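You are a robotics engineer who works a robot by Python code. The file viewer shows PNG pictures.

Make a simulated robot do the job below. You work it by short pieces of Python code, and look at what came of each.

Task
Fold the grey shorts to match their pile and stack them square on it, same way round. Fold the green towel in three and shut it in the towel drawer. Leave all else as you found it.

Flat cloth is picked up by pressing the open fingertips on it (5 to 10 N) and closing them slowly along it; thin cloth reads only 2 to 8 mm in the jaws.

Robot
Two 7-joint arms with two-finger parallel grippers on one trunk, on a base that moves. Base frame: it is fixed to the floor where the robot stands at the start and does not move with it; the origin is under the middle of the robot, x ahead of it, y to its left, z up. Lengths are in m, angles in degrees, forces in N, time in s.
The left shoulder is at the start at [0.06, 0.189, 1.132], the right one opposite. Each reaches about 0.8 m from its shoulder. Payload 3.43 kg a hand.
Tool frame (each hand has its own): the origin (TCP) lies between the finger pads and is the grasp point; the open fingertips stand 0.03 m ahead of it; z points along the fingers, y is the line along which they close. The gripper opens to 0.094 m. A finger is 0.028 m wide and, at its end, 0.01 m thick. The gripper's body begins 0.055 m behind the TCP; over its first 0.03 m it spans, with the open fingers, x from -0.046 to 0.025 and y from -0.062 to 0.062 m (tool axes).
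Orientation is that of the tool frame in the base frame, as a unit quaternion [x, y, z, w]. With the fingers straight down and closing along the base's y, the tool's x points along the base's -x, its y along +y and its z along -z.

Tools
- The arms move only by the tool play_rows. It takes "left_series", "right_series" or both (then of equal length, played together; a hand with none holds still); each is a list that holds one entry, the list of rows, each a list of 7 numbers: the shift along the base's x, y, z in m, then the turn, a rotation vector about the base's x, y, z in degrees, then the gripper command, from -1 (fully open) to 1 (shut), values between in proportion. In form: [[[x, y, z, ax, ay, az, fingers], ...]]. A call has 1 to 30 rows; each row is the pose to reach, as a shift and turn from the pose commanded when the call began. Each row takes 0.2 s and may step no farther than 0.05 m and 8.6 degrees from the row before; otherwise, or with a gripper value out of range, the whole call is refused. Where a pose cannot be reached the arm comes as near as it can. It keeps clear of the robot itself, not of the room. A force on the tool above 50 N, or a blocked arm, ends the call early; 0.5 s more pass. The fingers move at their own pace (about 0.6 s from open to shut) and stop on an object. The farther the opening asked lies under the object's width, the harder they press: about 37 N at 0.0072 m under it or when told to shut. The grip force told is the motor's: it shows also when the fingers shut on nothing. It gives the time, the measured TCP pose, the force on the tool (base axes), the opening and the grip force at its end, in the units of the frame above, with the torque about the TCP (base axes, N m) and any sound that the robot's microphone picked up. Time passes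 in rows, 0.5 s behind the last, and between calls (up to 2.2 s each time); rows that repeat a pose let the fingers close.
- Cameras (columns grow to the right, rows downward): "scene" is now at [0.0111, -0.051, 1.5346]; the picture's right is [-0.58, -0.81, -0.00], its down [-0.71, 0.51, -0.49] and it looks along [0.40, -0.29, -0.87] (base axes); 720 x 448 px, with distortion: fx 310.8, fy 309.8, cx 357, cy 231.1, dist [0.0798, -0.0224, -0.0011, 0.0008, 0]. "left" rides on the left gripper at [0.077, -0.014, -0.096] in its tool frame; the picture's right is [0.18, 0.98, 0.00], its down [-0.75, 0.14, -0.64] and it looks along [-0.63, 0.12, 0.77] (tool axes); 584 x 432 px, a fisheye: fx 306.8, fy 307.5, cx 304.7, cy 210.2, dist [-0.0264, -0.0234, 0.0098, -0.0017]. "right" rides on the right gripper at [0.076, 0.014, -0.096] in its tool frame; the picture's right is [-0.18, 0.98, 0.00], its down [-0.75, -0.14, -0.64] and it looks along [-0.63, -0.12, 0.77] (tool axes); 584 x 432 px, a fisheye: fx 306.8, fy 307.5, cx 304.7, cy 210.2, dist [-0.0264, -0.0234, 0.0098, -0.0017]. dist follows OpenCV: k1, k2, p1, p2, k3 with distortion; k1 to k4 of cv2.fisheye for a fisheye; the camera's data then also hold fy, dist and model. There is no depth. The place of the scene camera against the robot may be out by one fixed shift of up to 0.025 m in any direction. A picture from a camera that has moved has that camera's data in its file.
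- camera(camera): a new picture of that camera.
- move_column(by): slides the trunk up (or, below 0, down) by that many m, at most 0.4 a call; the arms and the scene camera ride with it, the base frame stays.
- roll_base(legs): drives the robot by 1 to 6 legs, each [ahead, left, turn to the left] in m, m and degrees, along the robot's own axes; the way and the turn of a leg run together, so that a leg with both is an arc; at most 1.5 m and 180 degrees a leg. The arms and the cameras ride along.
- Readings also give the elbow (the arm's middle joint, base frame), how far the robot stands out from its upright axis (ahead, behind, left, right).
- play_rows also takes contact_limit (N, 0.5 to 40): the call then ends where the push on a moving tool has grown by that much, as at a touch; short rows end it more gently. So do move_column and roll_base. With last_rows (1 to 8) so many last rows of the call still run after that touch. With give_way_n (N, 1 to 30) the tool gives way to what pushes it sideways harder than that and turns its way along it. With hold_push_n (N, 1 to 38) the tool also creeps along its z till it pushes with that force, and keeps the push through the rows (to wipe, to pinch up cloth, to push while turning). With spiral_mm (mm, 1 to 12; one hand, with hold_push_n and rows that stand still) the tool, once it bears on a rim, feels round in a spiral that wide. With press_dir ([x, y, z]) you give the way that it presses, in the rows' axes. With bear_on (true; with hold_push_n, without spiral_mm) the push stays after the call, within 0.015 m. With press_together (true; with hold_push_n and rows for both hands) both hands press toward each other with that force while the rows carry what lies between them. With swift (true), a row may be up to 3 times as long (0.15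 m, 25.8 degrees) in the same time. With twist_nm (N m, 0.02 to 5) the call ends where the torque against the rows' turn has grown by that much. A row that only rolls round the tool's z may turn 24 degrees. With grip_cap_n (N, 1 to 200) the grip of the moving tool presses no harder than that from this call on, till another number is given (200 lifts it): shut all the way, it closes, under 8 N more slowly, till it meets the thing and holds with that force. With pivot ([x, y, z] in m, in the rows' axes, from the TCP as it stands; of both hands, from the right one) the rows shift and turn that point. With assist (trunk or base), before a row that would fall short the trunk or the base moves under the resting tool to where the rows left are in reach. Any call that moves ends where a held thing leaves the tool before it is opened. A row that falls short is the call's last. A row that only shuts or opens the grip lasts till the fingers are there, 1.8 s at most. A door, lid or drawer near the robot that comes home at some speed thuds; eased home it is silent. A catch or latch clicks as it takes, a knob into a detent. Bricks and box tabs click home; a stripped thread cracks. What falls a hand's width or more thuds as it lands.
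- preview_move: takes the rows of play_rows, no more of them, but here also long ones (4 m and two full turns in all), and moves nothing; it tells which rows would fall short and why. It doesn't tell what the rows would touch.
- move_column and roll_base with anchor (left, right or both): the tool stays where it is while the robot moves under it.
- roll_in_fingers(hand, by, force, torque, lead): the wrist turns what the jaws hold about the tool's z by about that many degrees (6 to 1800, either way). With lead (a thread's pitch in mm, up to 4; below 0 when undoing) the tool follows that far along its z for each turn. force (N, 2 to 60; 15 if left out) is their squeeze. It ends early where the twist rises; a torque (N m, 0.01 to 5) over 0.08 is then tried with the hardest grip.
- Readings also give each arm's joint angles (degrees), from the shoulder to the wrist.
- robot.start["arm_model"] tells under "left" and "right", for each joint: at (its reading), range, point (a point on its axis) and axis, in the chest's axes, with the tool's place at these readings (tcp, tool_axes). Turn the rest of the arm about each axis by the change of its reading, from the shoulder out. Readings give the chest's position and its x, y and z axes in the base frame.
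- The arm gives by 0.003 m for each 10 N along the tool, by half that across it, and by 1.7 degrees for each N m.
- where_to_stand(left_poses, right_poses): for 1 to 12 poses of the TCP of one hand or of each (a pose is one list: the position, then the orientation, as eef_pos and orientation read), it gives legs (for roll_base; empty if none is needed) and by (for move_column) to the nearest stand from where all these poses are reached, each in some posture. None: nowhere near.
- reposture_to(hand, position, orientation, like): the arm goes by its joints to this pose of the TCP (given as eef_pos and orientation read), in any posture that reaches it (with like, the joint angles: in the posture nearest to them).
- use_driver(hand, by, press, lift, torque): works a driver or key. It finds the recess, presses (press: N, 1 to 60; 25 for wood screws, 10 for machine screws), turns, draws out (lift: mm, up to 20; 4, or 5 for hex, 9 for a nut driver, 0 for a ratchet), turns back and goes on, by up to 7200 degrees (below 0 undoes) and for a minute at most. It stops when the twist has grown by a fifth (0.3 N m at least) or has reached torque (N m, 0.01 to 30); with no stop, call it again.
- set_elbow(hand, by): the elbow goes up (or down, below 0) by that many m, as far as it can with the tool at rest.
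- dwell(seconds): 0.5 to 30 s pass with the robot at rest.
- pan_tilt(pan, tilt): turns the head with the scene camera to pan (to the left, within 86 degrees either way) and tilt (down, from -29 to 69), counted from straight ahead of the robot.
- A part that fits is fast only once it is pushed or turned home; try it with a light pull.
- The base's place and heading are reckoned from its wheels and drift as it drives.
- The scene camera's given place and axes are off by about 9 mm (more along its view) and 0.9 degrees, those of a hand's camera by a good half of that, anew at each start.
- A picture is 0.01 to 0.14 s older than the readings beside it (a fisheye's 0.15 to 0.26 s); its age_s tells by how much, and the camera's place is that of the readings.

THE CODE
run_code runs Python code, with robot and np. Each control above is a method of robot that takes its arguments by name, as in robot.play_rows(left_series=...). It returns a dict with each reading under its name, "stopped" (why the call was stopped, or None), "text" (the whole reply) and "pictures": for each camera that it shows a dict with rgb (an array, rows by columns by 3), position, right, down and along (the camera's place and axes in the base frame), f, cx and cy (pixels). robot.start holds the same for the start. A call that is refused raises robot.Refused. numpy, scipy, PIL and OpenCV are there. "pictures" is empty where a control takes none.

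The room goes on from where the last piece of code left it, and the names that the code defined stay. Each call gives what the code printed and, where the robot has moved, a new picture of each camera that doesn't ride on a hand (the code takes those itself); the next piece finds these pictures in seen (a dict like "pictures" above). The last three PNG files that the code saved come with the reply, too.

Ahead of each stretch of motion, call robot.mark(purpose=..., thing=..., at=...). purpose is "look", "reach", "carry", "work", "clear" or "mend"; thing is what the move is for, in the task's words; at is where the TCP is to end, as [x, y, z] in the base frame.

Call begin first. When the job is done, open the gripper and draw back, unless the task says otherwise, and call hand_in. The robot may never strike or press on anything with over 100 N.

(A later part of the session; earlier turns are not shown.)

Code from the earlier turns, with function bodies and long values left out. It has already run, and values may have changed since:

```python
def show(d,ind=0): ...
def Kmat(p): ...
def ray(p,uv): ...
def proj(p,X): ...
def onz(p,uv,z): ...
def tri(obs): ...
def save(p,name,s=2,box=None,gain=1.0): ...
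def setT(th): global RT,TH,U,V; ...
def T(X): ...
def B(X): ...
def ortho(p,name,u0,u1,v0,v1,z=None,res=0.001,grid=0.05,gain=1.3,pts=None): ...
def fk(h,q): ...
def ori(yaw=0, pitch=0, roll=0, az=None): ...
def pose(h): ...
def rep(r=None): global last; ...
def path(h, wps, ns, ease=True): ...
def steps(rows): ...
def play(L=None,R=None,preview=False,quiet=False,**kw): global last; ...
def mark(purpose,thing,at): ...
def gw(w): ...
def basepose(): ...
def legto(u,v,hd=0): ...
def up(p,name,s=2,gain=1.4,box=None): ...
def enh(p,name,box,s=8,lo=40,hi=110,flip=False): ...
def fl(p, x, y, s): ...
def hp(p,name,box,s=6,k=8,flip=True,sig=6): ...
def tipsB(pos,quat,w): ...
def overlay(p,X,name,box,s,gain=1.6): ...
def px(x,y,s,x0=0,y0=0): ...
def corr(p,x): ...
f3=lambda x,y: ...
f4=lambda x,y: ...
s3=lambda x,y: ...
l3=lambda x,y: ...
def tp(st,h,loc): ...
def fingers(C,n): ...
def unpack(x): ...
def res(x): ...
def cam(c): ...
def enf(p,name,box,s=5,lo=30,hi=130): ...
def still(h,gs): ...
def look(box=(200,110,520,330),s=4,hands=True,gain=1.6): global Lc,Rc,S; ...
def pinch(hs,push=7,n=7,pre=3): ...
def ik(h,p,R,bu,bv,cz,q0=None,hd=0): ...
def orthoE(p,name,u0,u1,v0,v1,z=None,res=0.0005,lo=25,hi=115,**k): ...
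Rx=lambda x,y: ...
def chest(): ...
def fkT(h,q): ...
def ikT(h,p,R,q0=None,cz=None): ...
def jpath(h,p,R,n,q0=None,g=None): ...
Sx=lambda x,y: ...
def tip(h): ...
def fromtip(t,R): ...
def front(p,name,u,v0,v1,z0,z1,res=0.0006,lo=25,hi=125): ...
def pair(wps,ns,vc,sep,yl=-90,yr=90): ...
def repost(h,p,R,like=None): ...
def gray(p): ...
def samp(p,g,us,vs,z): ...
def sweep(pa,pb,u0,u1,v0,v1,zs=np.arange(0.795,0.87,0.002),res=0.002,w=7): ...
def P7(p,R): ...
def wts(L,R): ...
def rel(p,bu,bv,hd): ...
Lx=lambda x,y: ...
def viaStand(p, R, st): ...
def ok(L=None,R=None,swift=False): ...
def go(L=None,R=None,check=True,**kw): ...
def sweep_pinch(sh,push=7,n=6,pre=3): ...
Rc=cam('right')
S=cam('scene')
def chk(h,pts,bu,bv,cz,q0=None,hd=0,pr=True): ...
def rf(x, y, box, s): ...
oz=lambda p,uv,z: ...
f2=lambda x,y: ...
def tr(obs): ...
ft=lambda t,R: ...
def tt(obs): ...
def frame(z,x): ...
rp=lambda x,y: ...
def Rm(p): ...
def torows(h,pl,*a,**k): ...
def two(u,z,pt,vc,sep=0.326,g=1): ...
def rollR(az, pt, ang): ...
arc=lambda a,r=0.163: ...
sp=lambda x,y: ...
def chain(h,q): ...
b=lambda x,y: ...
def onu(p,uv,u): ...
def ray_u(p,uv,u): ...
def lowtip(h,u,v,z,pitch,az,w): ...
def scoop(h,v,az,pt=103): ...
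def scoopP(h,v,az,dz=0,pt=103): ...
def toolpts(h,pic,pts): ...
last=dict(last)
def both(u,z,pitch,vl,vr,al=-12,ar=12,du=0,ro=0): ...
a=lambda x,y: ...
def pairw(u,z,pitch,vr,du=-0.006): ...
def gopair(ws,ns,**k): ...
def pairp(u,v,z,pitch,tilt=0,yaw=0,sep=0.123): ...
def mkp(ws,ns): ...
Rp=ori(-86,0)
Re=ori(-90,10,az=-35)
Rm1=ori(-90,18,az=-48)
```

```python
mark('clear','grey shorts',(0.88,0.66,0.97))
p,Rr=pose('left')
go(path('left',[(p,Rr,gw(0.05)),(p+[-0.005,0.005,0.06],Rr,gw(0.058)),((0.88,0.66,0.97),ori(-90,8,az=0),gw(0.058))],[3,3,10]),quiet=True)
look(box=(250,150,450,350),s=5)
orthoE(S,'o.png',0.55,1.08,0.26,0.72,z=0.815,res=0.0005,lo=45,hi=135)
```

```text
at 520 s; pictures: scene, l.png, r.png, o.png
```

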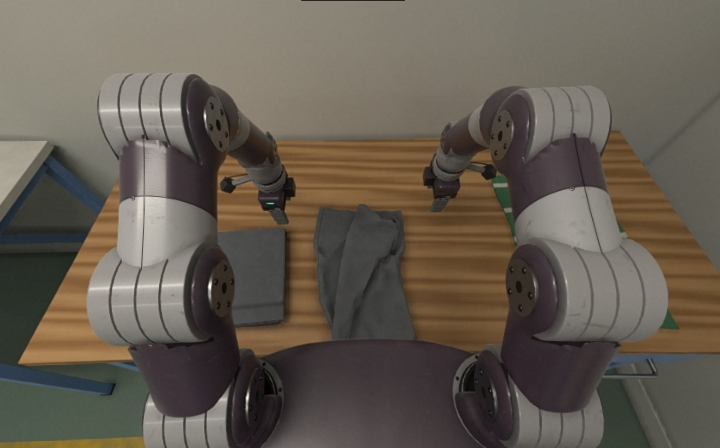

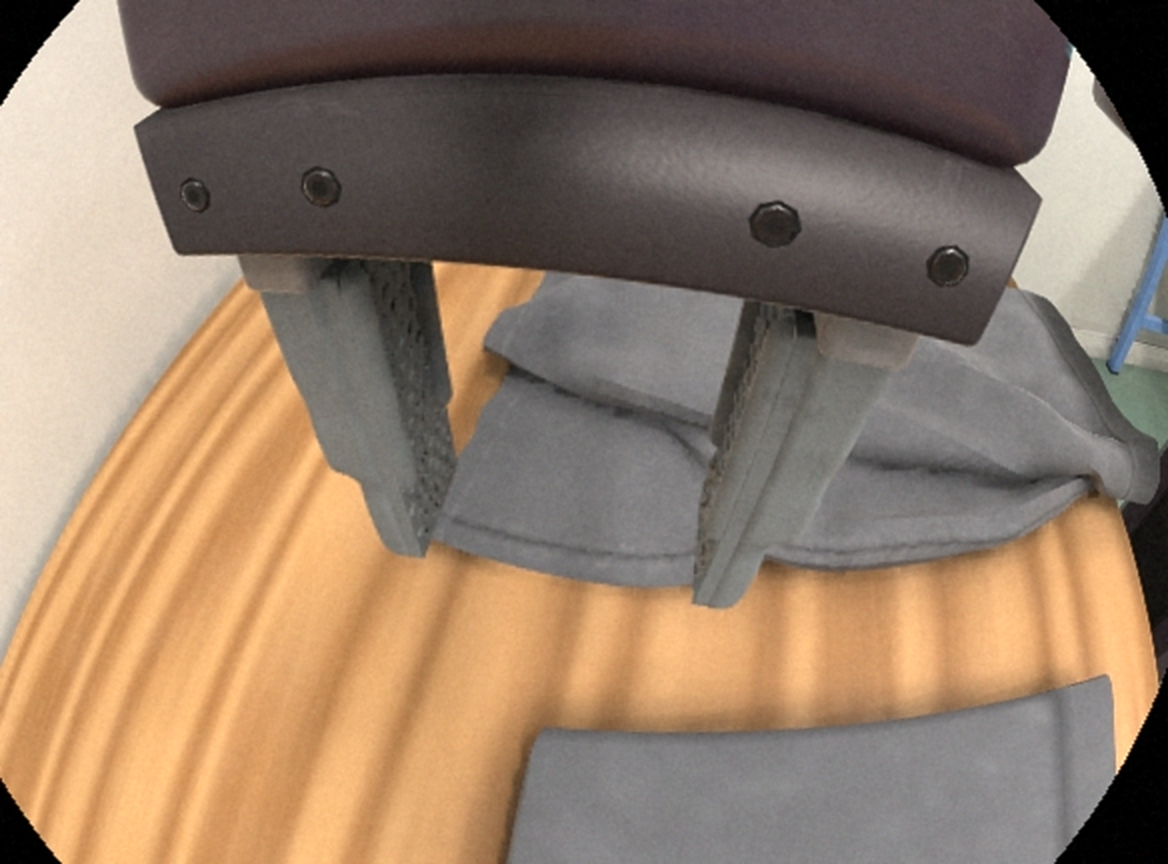

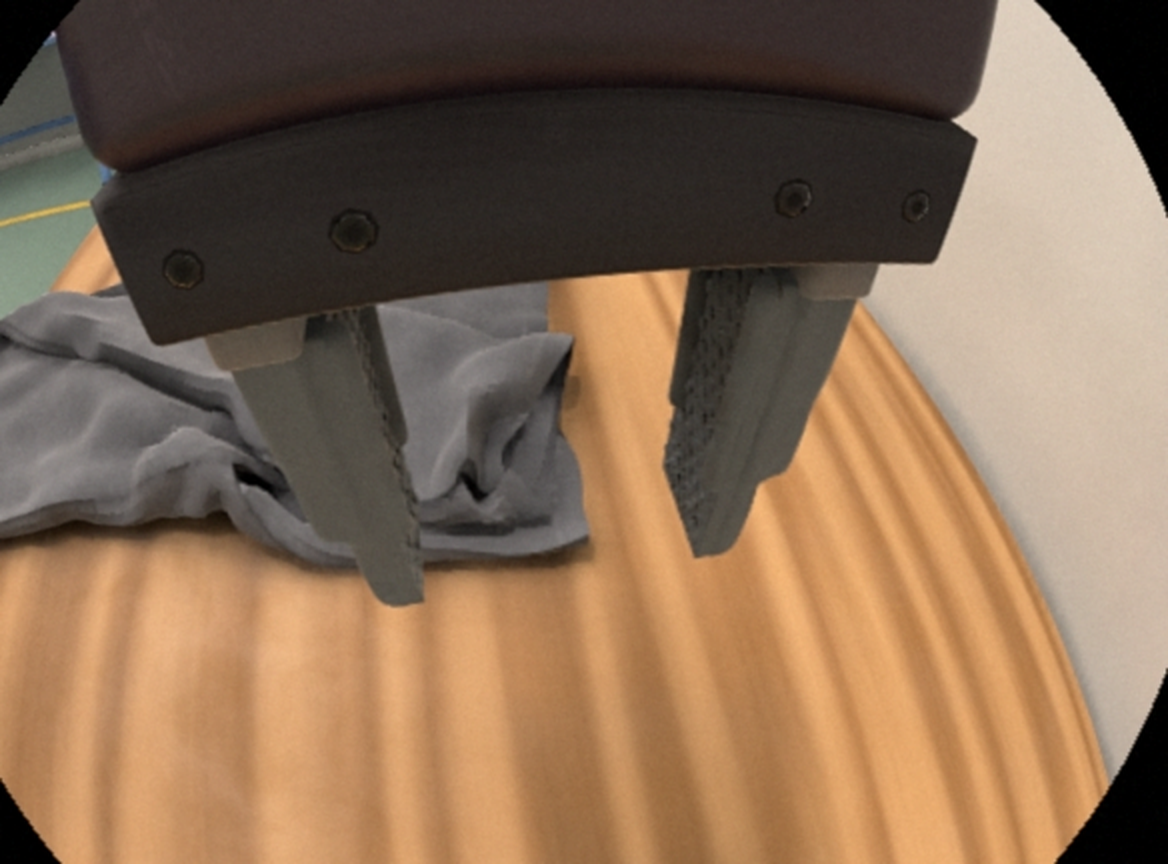

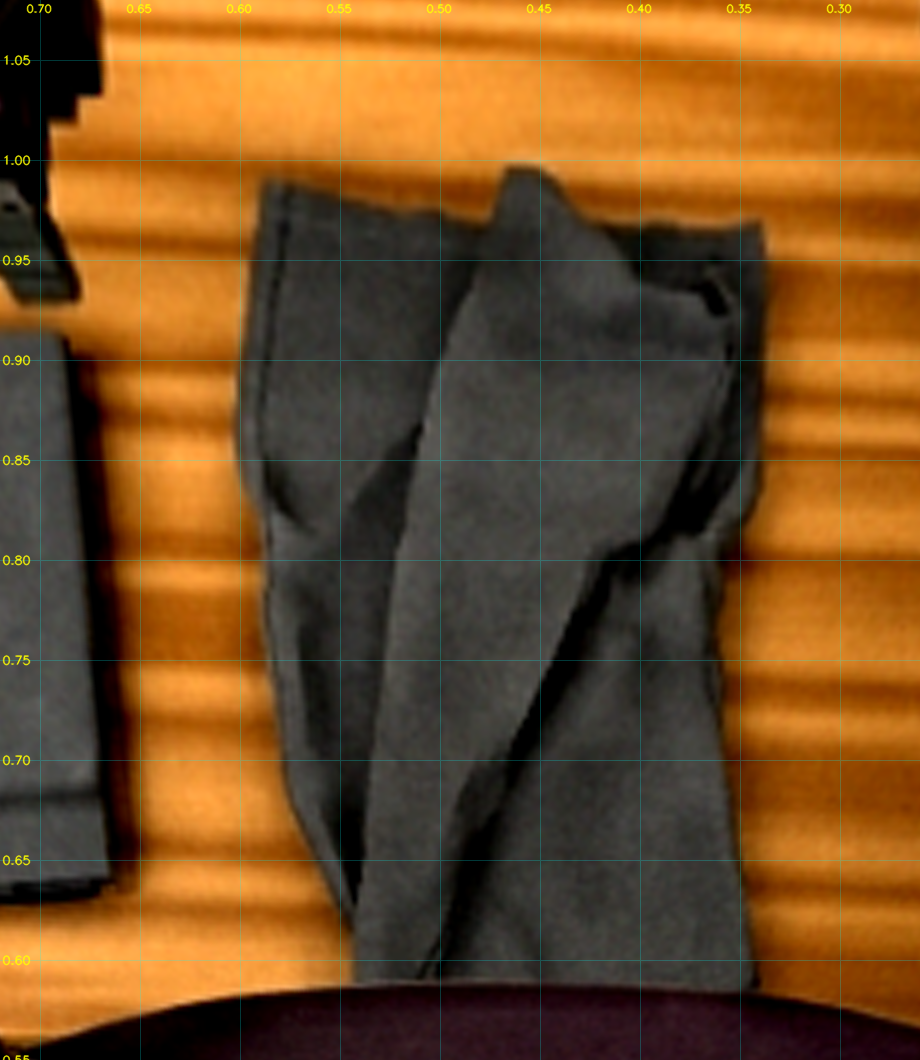

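```python
enh(Rc,'er.png',(280,140,400,280),8,20,120,flip=True)
enh(Rc,'er2.png',(400,130,584,290),6,20,120,flip=True)
enh(S,'e.png',(345,200,415,275),13,30,110)
```

```text
at 520 s; pictures: er.png, er2.png, e.png
```

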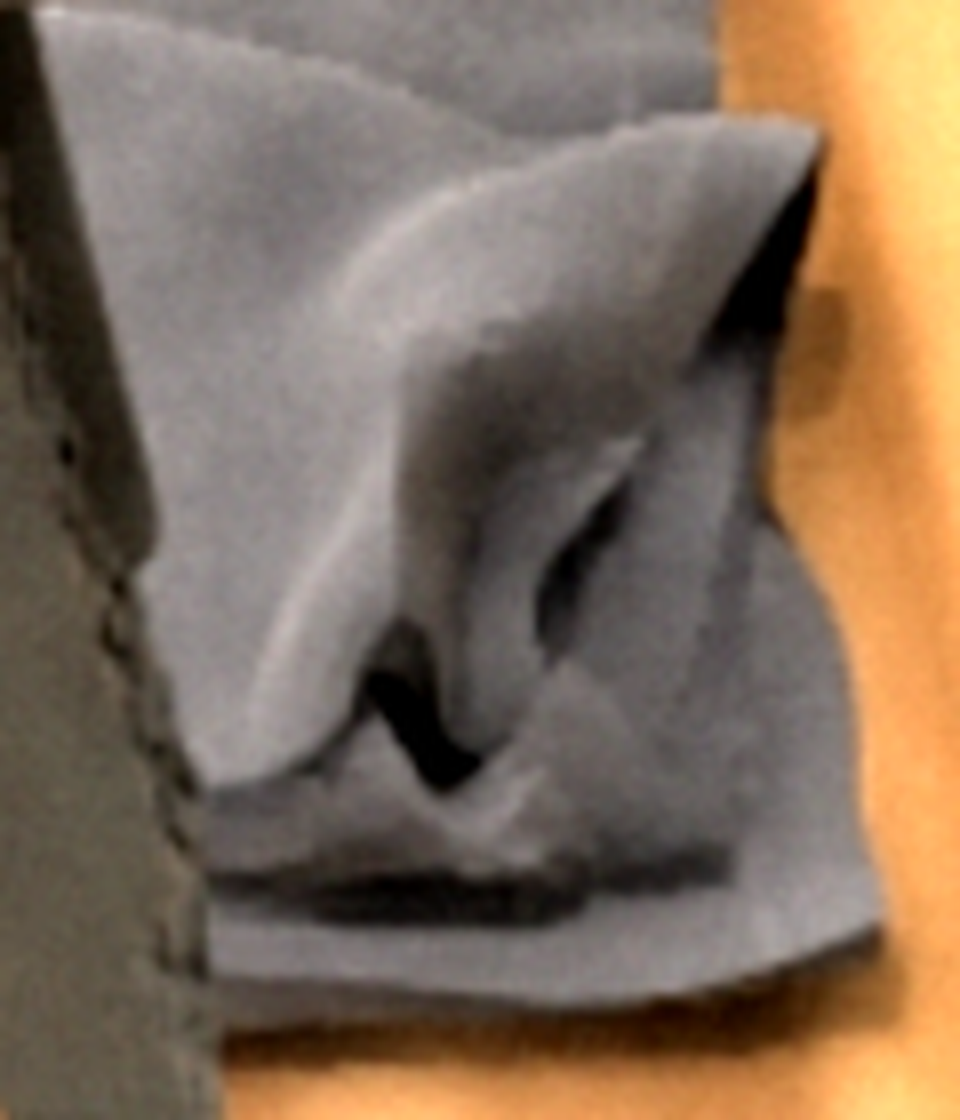

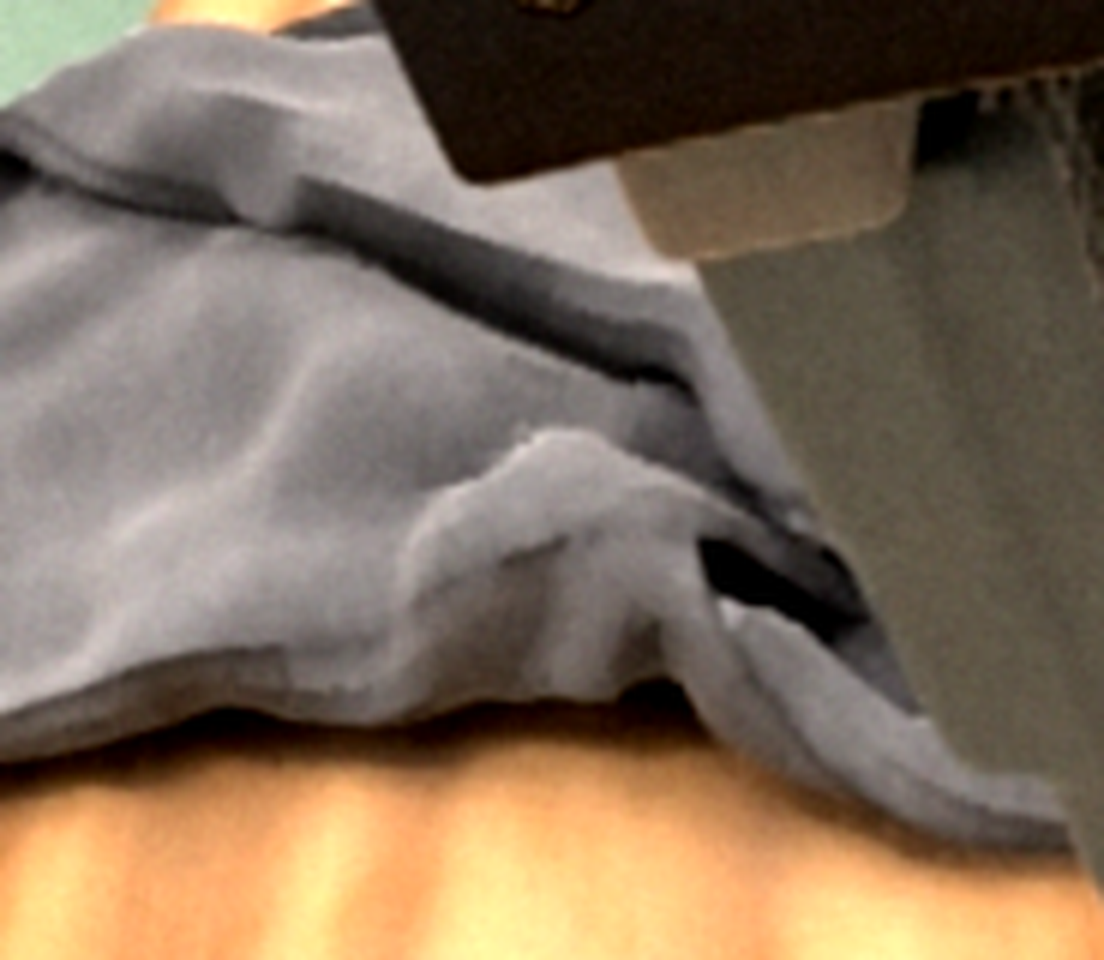

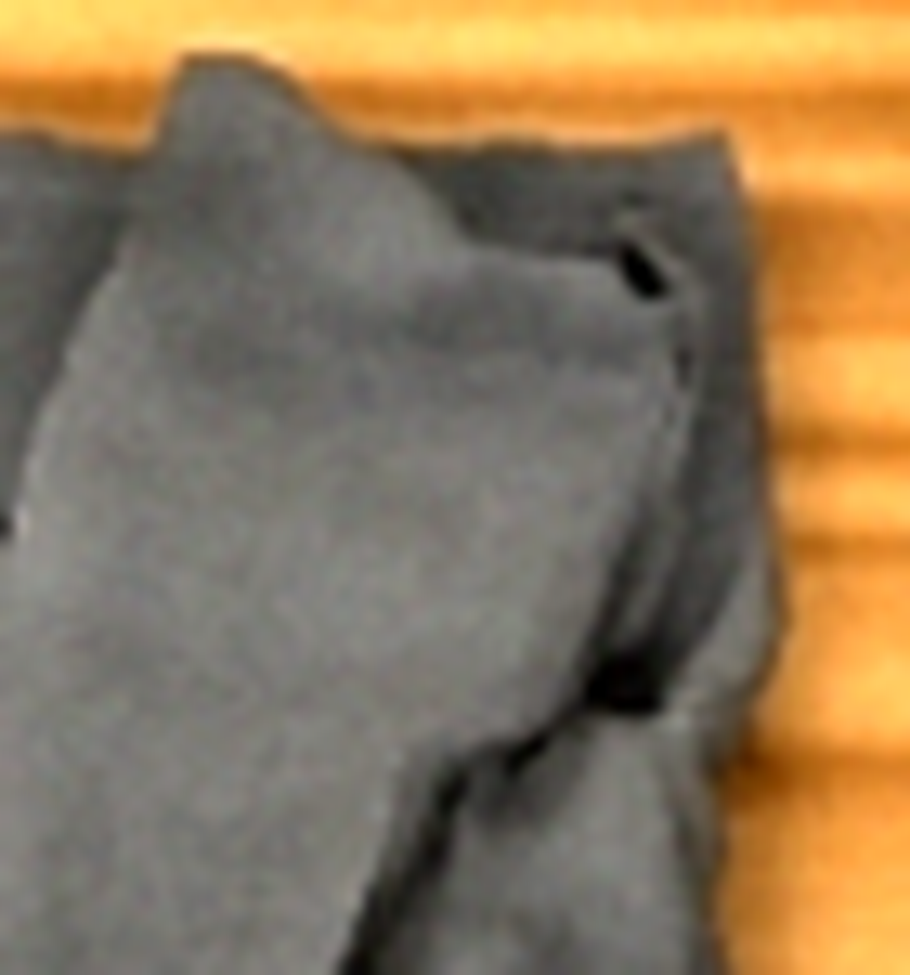

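```python
Rp=ori(-112,4,az=-22)
mark('mend','grey shorts',(0.862,0.402,0.84))
go(path('left',[((0.862,0.45,0.915),ori(-106,5,az=-18),gw(0.05)),(ft((0.862,0.402,0.835),Rp),Rp,gw(0.05)),(ft((0.862,0.402,0.82),Rp),Rp,gw(0.05))],[7,3,1]),quiet=True)
look(box=(250,150,450,350),s=5)
```

```text
at 523 s; pictures: scene, s.png, l.png, r.png
```

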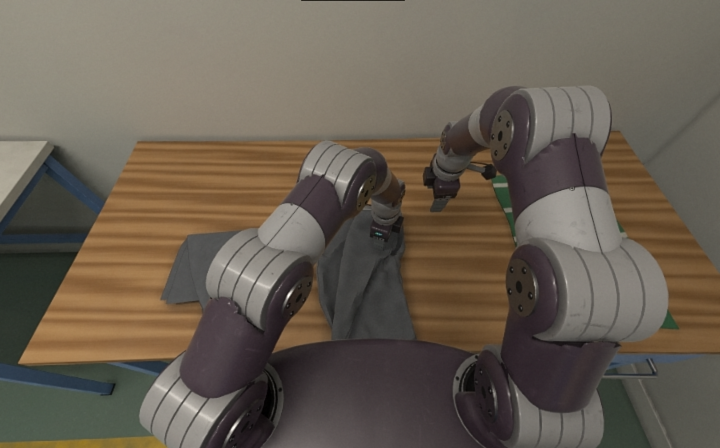

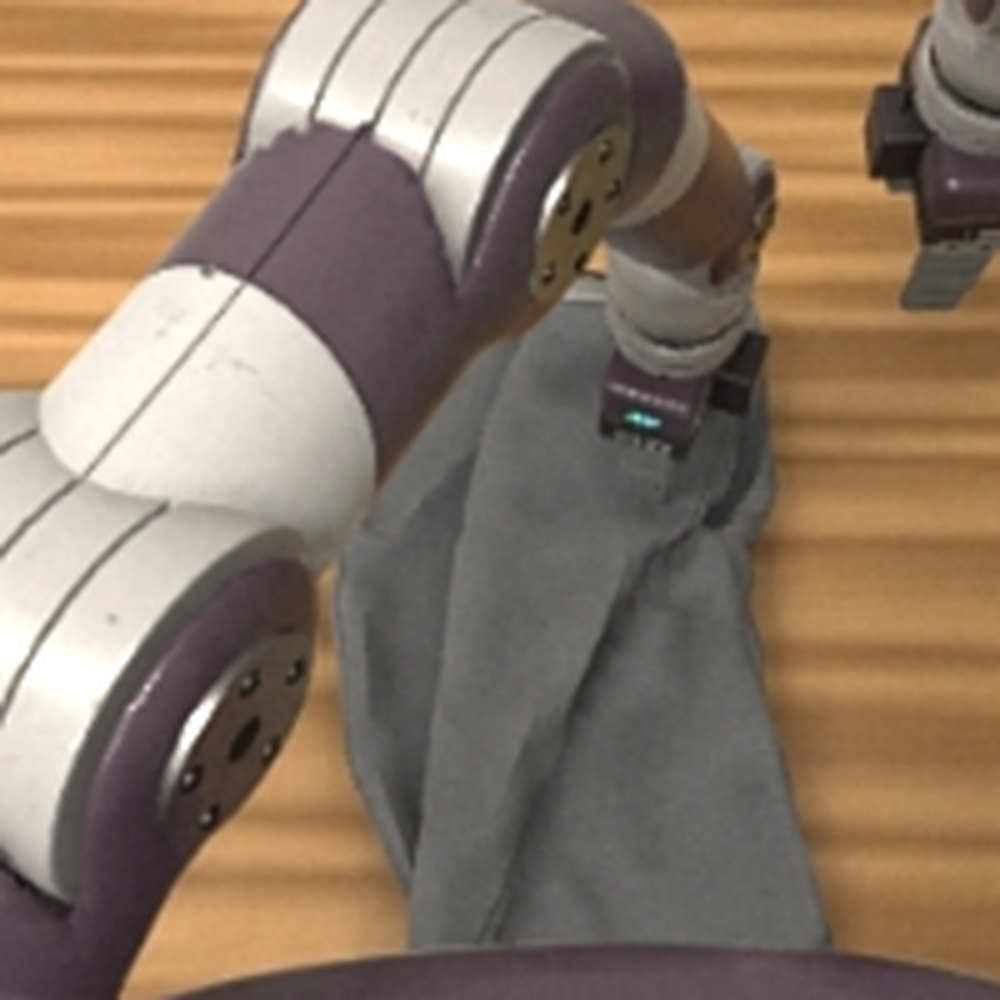

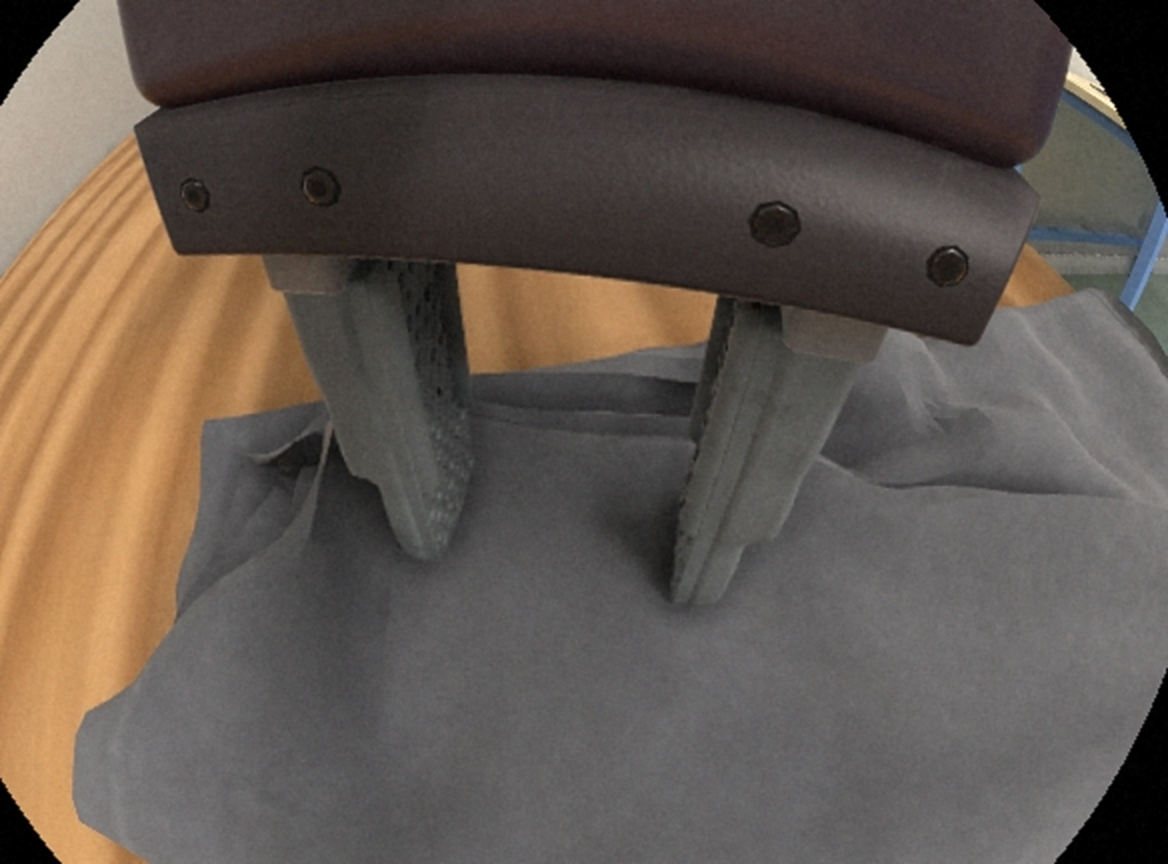

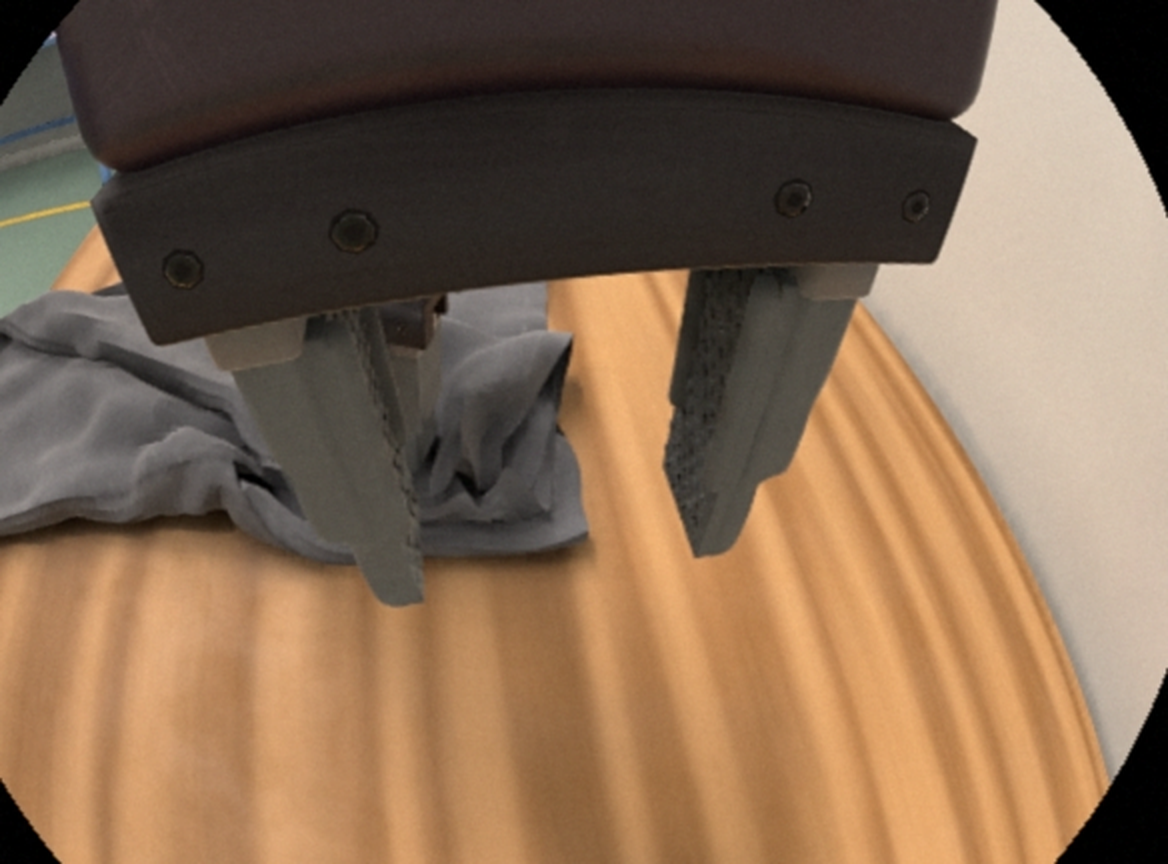

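```python
pinch(['left'],5,6,3)
Re=ori(-108,7,az=-40)
mark('mend','grey shorts',ft((0.86,0.425,0.875),Re))
go(path('left',[(ft((0.86,0.425,0.875),Re),Re,1)],[4]))
look(box=(250,150,450,350),s=5)
```

```text
t 531.0 stopped: None | base [0.5056, 0.3228, -19.4] chest z 1.1601
  left [0.8601 0.4023 0.8394] z [ 0.06 -0.02 -1.  ] y [ 0.93 -0.37  0.07] F [-1.1  0.5  4.6] w 0.0 gf 14.3 q [-31.2, 57.4, 18.3, 70.8, -1.5, 29.5, -79.2]
  right [0.9118 0.2712 0.9634] z [ 0.18 -0.   -0.98] y [-0.98  0.   -0.18] F [ 0.1 -0.1  0.1] w 0.0597 gf 0.0 q [0.5, 27.7, 33.7, 77.3, 0.1, 31.0, -90.7]
  >> left joints allow a turn about the tool's z of: [90.0, -250.0]
  >> stops so far: 1
t 532.3 stopped: None | base [0.5056, 0.3228, -19.4] chest z 1.16
  left [0.8574 0.4274 0.903 ] z [ 0.09 -0.07 -0.99] y [ 0.95 -0.3   0.11] F [-0.4  0.7  0.3] w 0.0 gf 14.4 q [-28.1, 43.9, 20.4, 81.6, 2.1, 27.2, -81.4]
  right [0.9119 0.2713 0.9634] z [ 0.18 -0.   -0.98] y [-0.98  0.   -0.18] F [ 0.2 -0.3  0. ] w 0.0597 gf 0.1 q [0.5, 27.7, 33.7, 77.4, 0.1, 31.0, -90.7]
  >> left joints allow a turn about the tool's z of: [90.0, -250.0]
  >> stops so far: 1
at 532 s; pictures: scene, s.png, l.png, r.png
```

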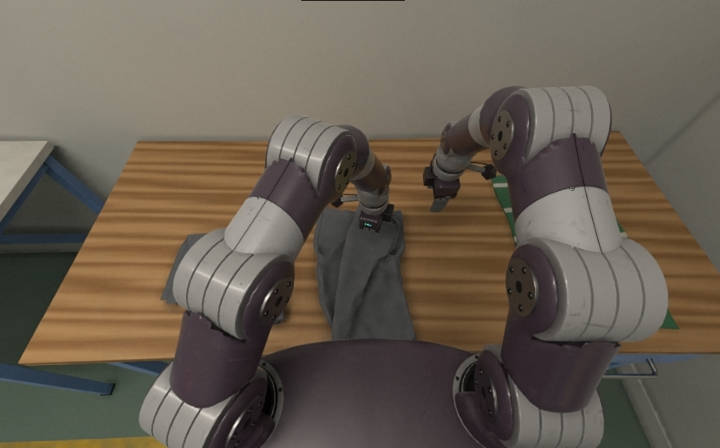

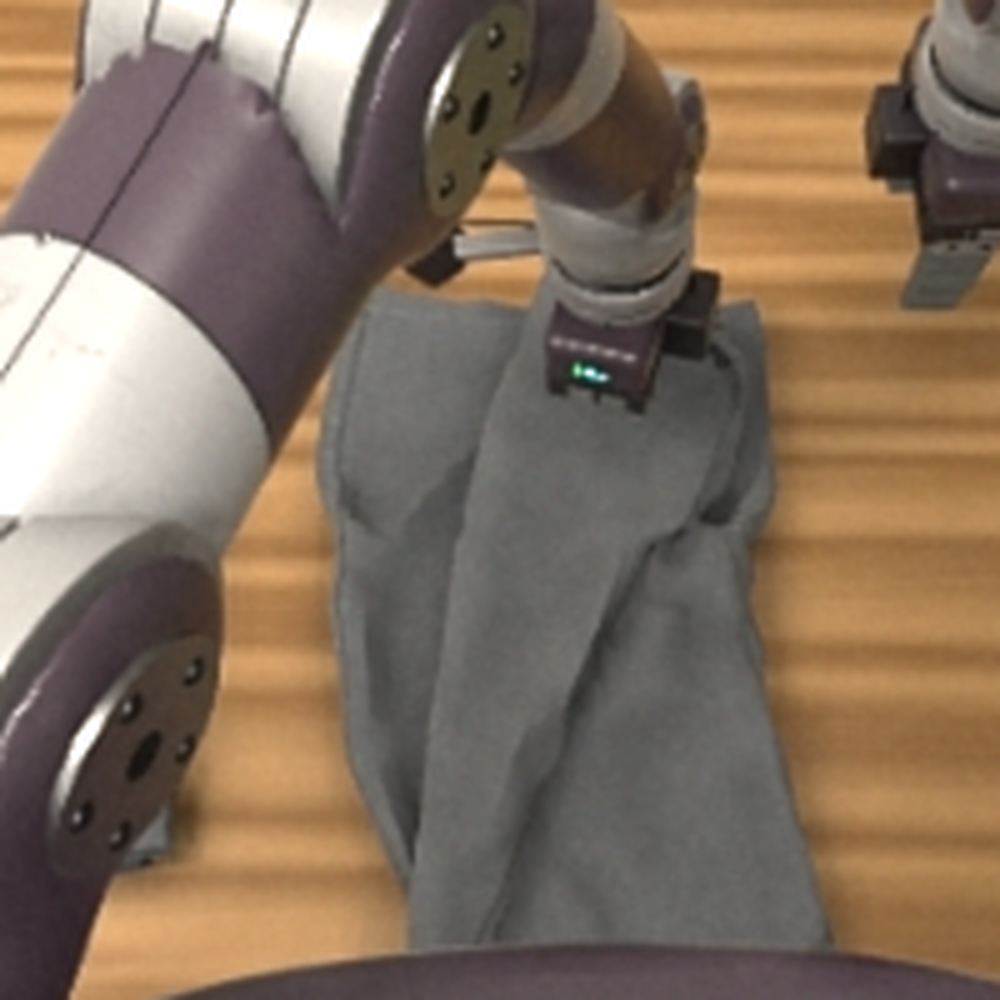

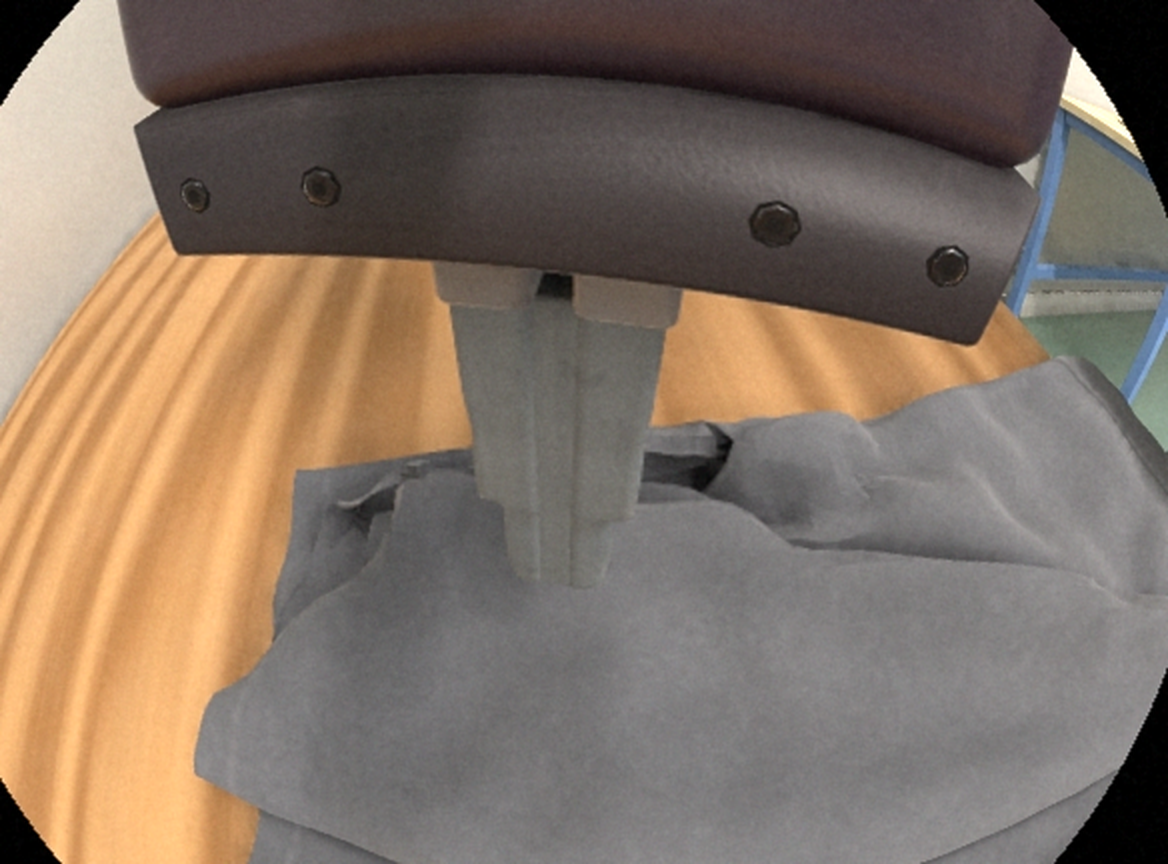

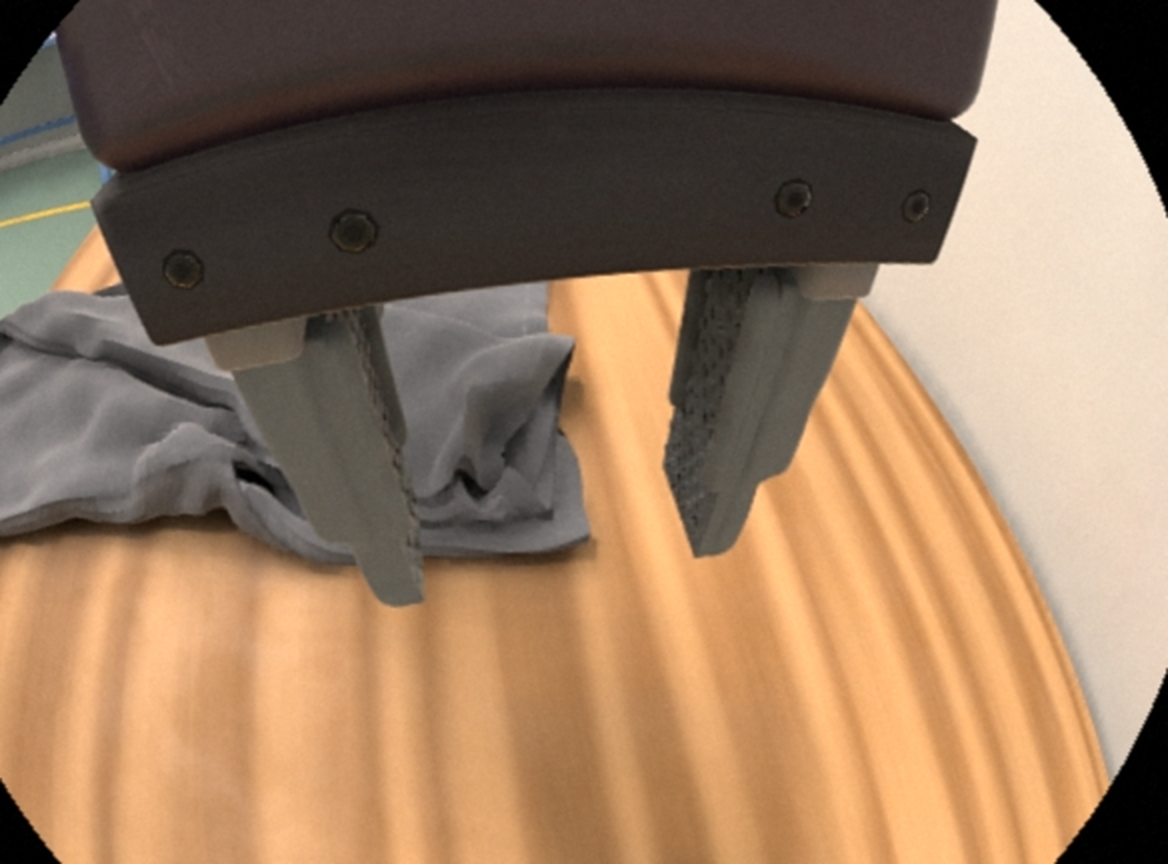

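```python
Rp=ori(-112,0)
mark('mend','grey shorts',(0.862,0.40,0.84))
go(path('left',[((0.861,0.405,0.872),Rp,gw(0.058)),((0.861,0.400,0.846),Rp,gw(0.058))],[3,2]),quiet=True)
pinch(['left'],7,7,3)
if last['left_width']>0.001:
    mark('mend','grey shorts',ft((0.86,0.425,0.875),Re))
    go(path('left',[(ft((0.86,0.425,0.875),Re),Re,1)],[4]))
look(box=(250,150,450,350),s=5)
```

```text
t 541.6 stopped: None | base [0.5056, 0.3228, -19.4] chest z 1.1601
  left [0.8622 0.399  0.8389] z [ 0. -0. -1.] y [ 0.93 -0.37  0.  ] F [0.4 1.4 7.1] w 0.0066 gf 4.5 q [-31.1, 60.5, 16.3, 66.5, 0.0, 36.4, -80.3]
  right [0.9118 0.2713 0.9635] z [ 0.18 -0.   -0.98] y [-0.98  0.   -0.18] F [ 0.4 -0.2  0. ] w 0.0597 gf 0.0 q [0.5, 27.7, 33.7, 77.3, 0.1, 31.0, -90.7]
  >> left joints allow a turn about the tool's z of: [90.0, -250.0]
  >> stops so far: 1
t 542.9 stopped: None | base [0.5056, 0.3228, -19.4] chest z 1.16
  left [0.856  0.4285 0.9025] z [ 0.09 -0.08 -0.99] y [ 0.94 -0.31  0.11] F [-0.6  0.2 -0.1] w 0.0036 gf 36.6 q [-27.7, 43.4, 21.2, 81.5, 3.8, 27.0, -83.4]
  right [0.912  0.2715 0.9635] z [ 0.18 -0.   -0.98] y [-0.98  0.   -0.18] F [ 0.2 -0.5  0.2] w 0.0597 gf 0.1 q [0.5, 27.7, 33.7, 77.4, 0.1, 31.0, -90.7]
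  >> left joints allow a turn about the tool's z of: [90.0, -250.0]
  >> stops so far: 1
at 543 s; pictures: scene, s.png, l.png, r.png
```

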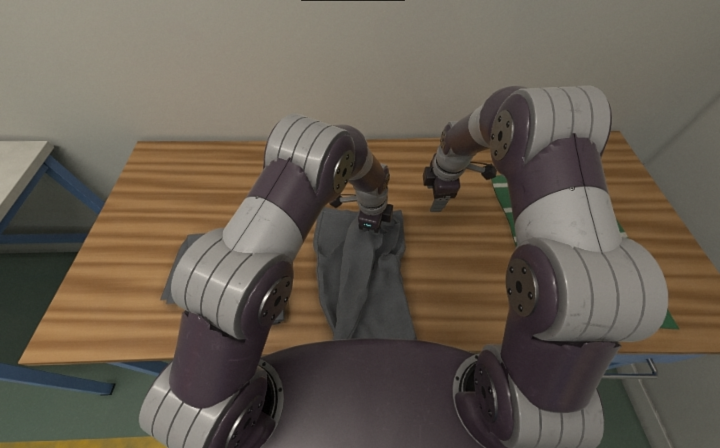

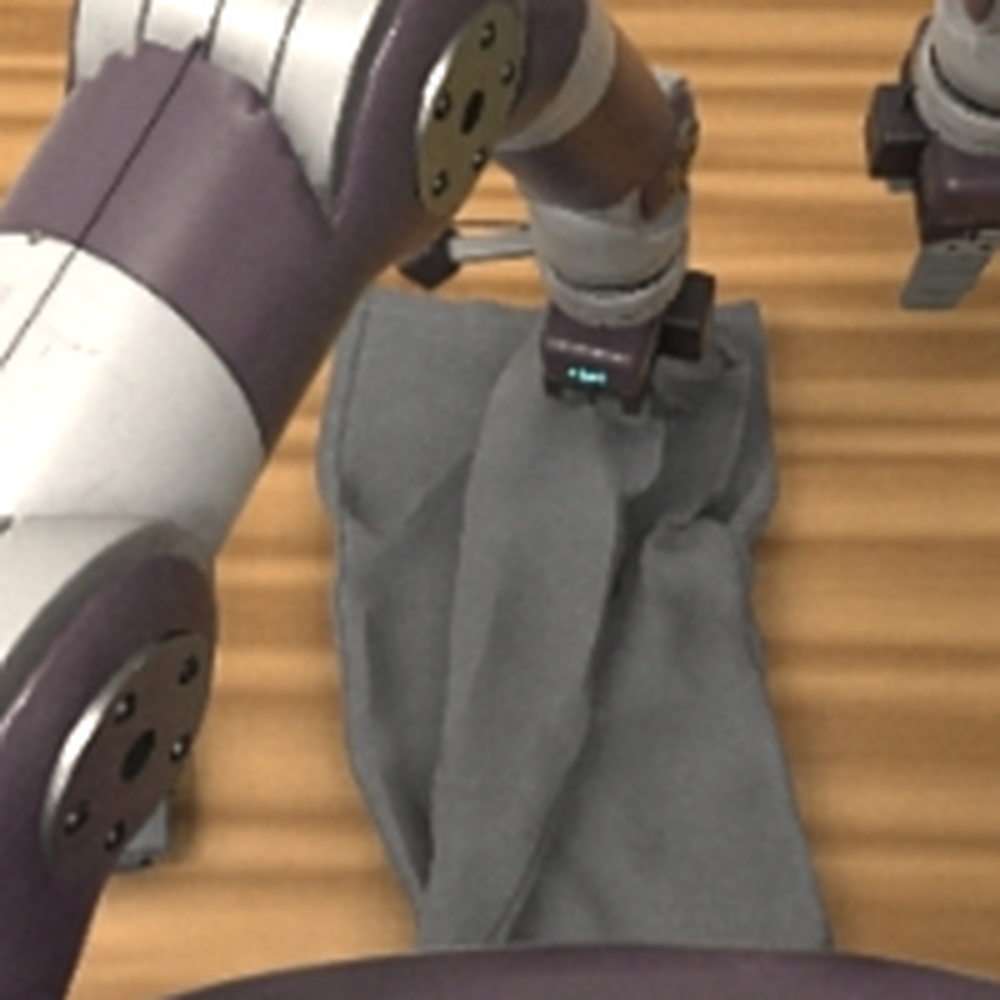

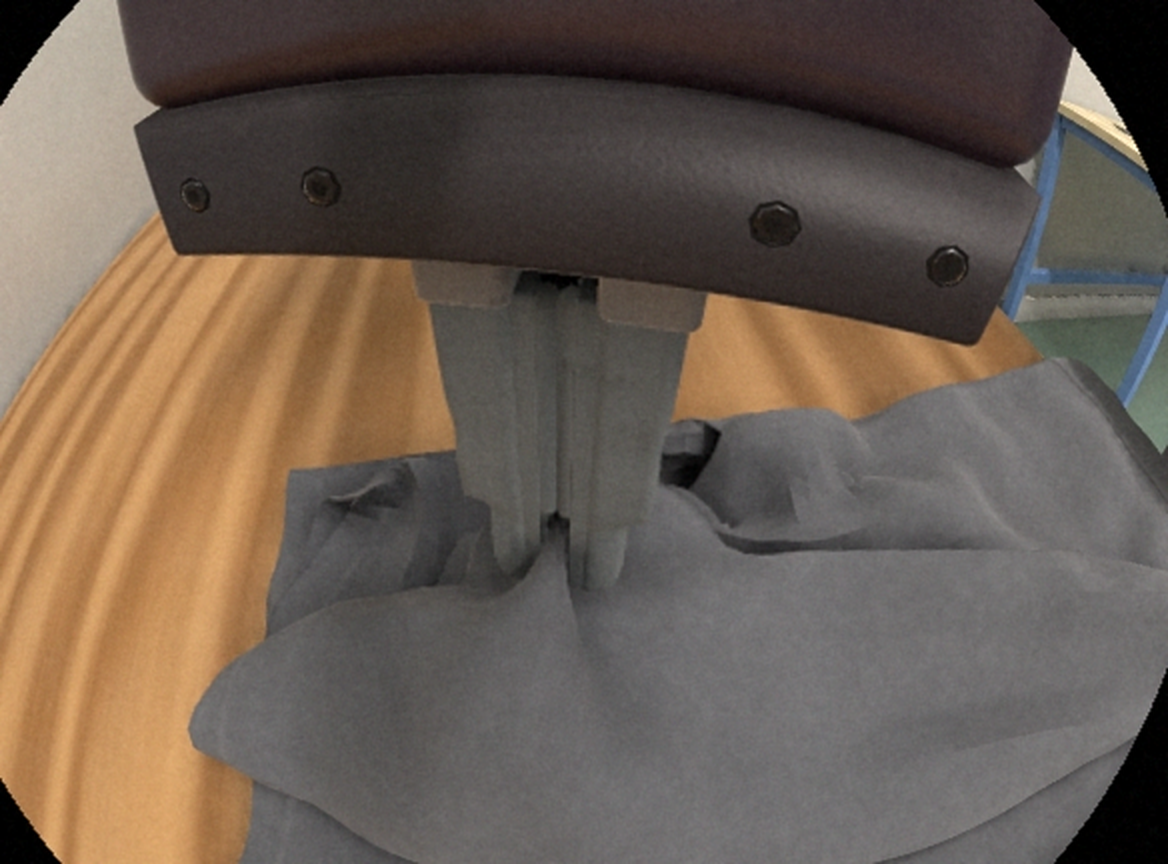

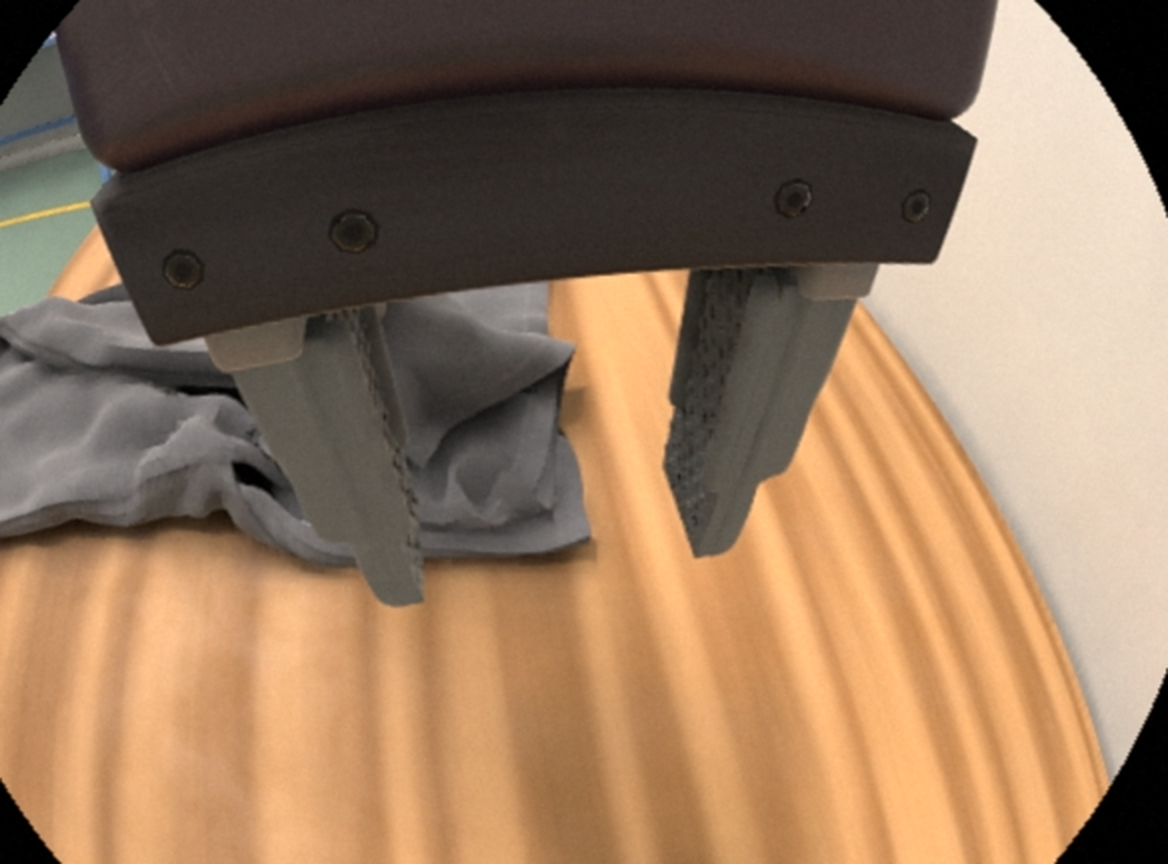

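```python
Ra=ori(-102,20,az=-55);Rb=ori(-98,38,az=-62);Re=ori(-96,50,az=-62)
ws=[(ft((0.86,0.495,0.915),Ra),Ra,1),(ft((0.865,0.565,0.895),Rb),Rb,1),(ft((0.868,0.595,0.855),Re),Re,1)]
bu,bv=basepose()[0];chk('left',[(w[0],w[1]) for w in ws],bu,bv,1.16,hd=-0.8)
mark('mend','grey shorts',ws[-1][0])
go(path('left',ws,[3,3,3]))
look(box=(250,150,450,350),s=5)
```

```text
left ([-13, 23, 39, 87, 40, 20, -125], 0.001)
    left ([7, 15, 66, 71, 74, 36, -169], 0.0007)
    left ([16, 21, 92, 34, 72, 51, -169], 4.8147)
t 545.3 stopped: None | base [0.5056, 0.3228, -19.4] chest z 1.1557
  left [0.8568 0.6149 0.8744] z [ 0.36 -0.67 -0.65] y [0.9  0.08 0.43] F [-0.8 -0.3  0.2] w 0.0036 gf 36.2 q [16.2, 16.6, 94.1, 37.6, 75.2, 50.5, -172.5]
  right [0.9114 0.2719 0.9639] z [ 0.18 -0.   -0.98] y [-0.98  0.   -0.18] F [ 0.3 -0.1  0.2] w 0.0597 gf 0.0 q [0.5, 29.1, 29.5, 80.5, 0.1, 30.6, -90.7]
  >> left joints allow a turn about the tool's z of: [0.0, -360.0]
  >> stops so far: 1
at 545 s; pictures: scene, s.png, l.png, r.png
```

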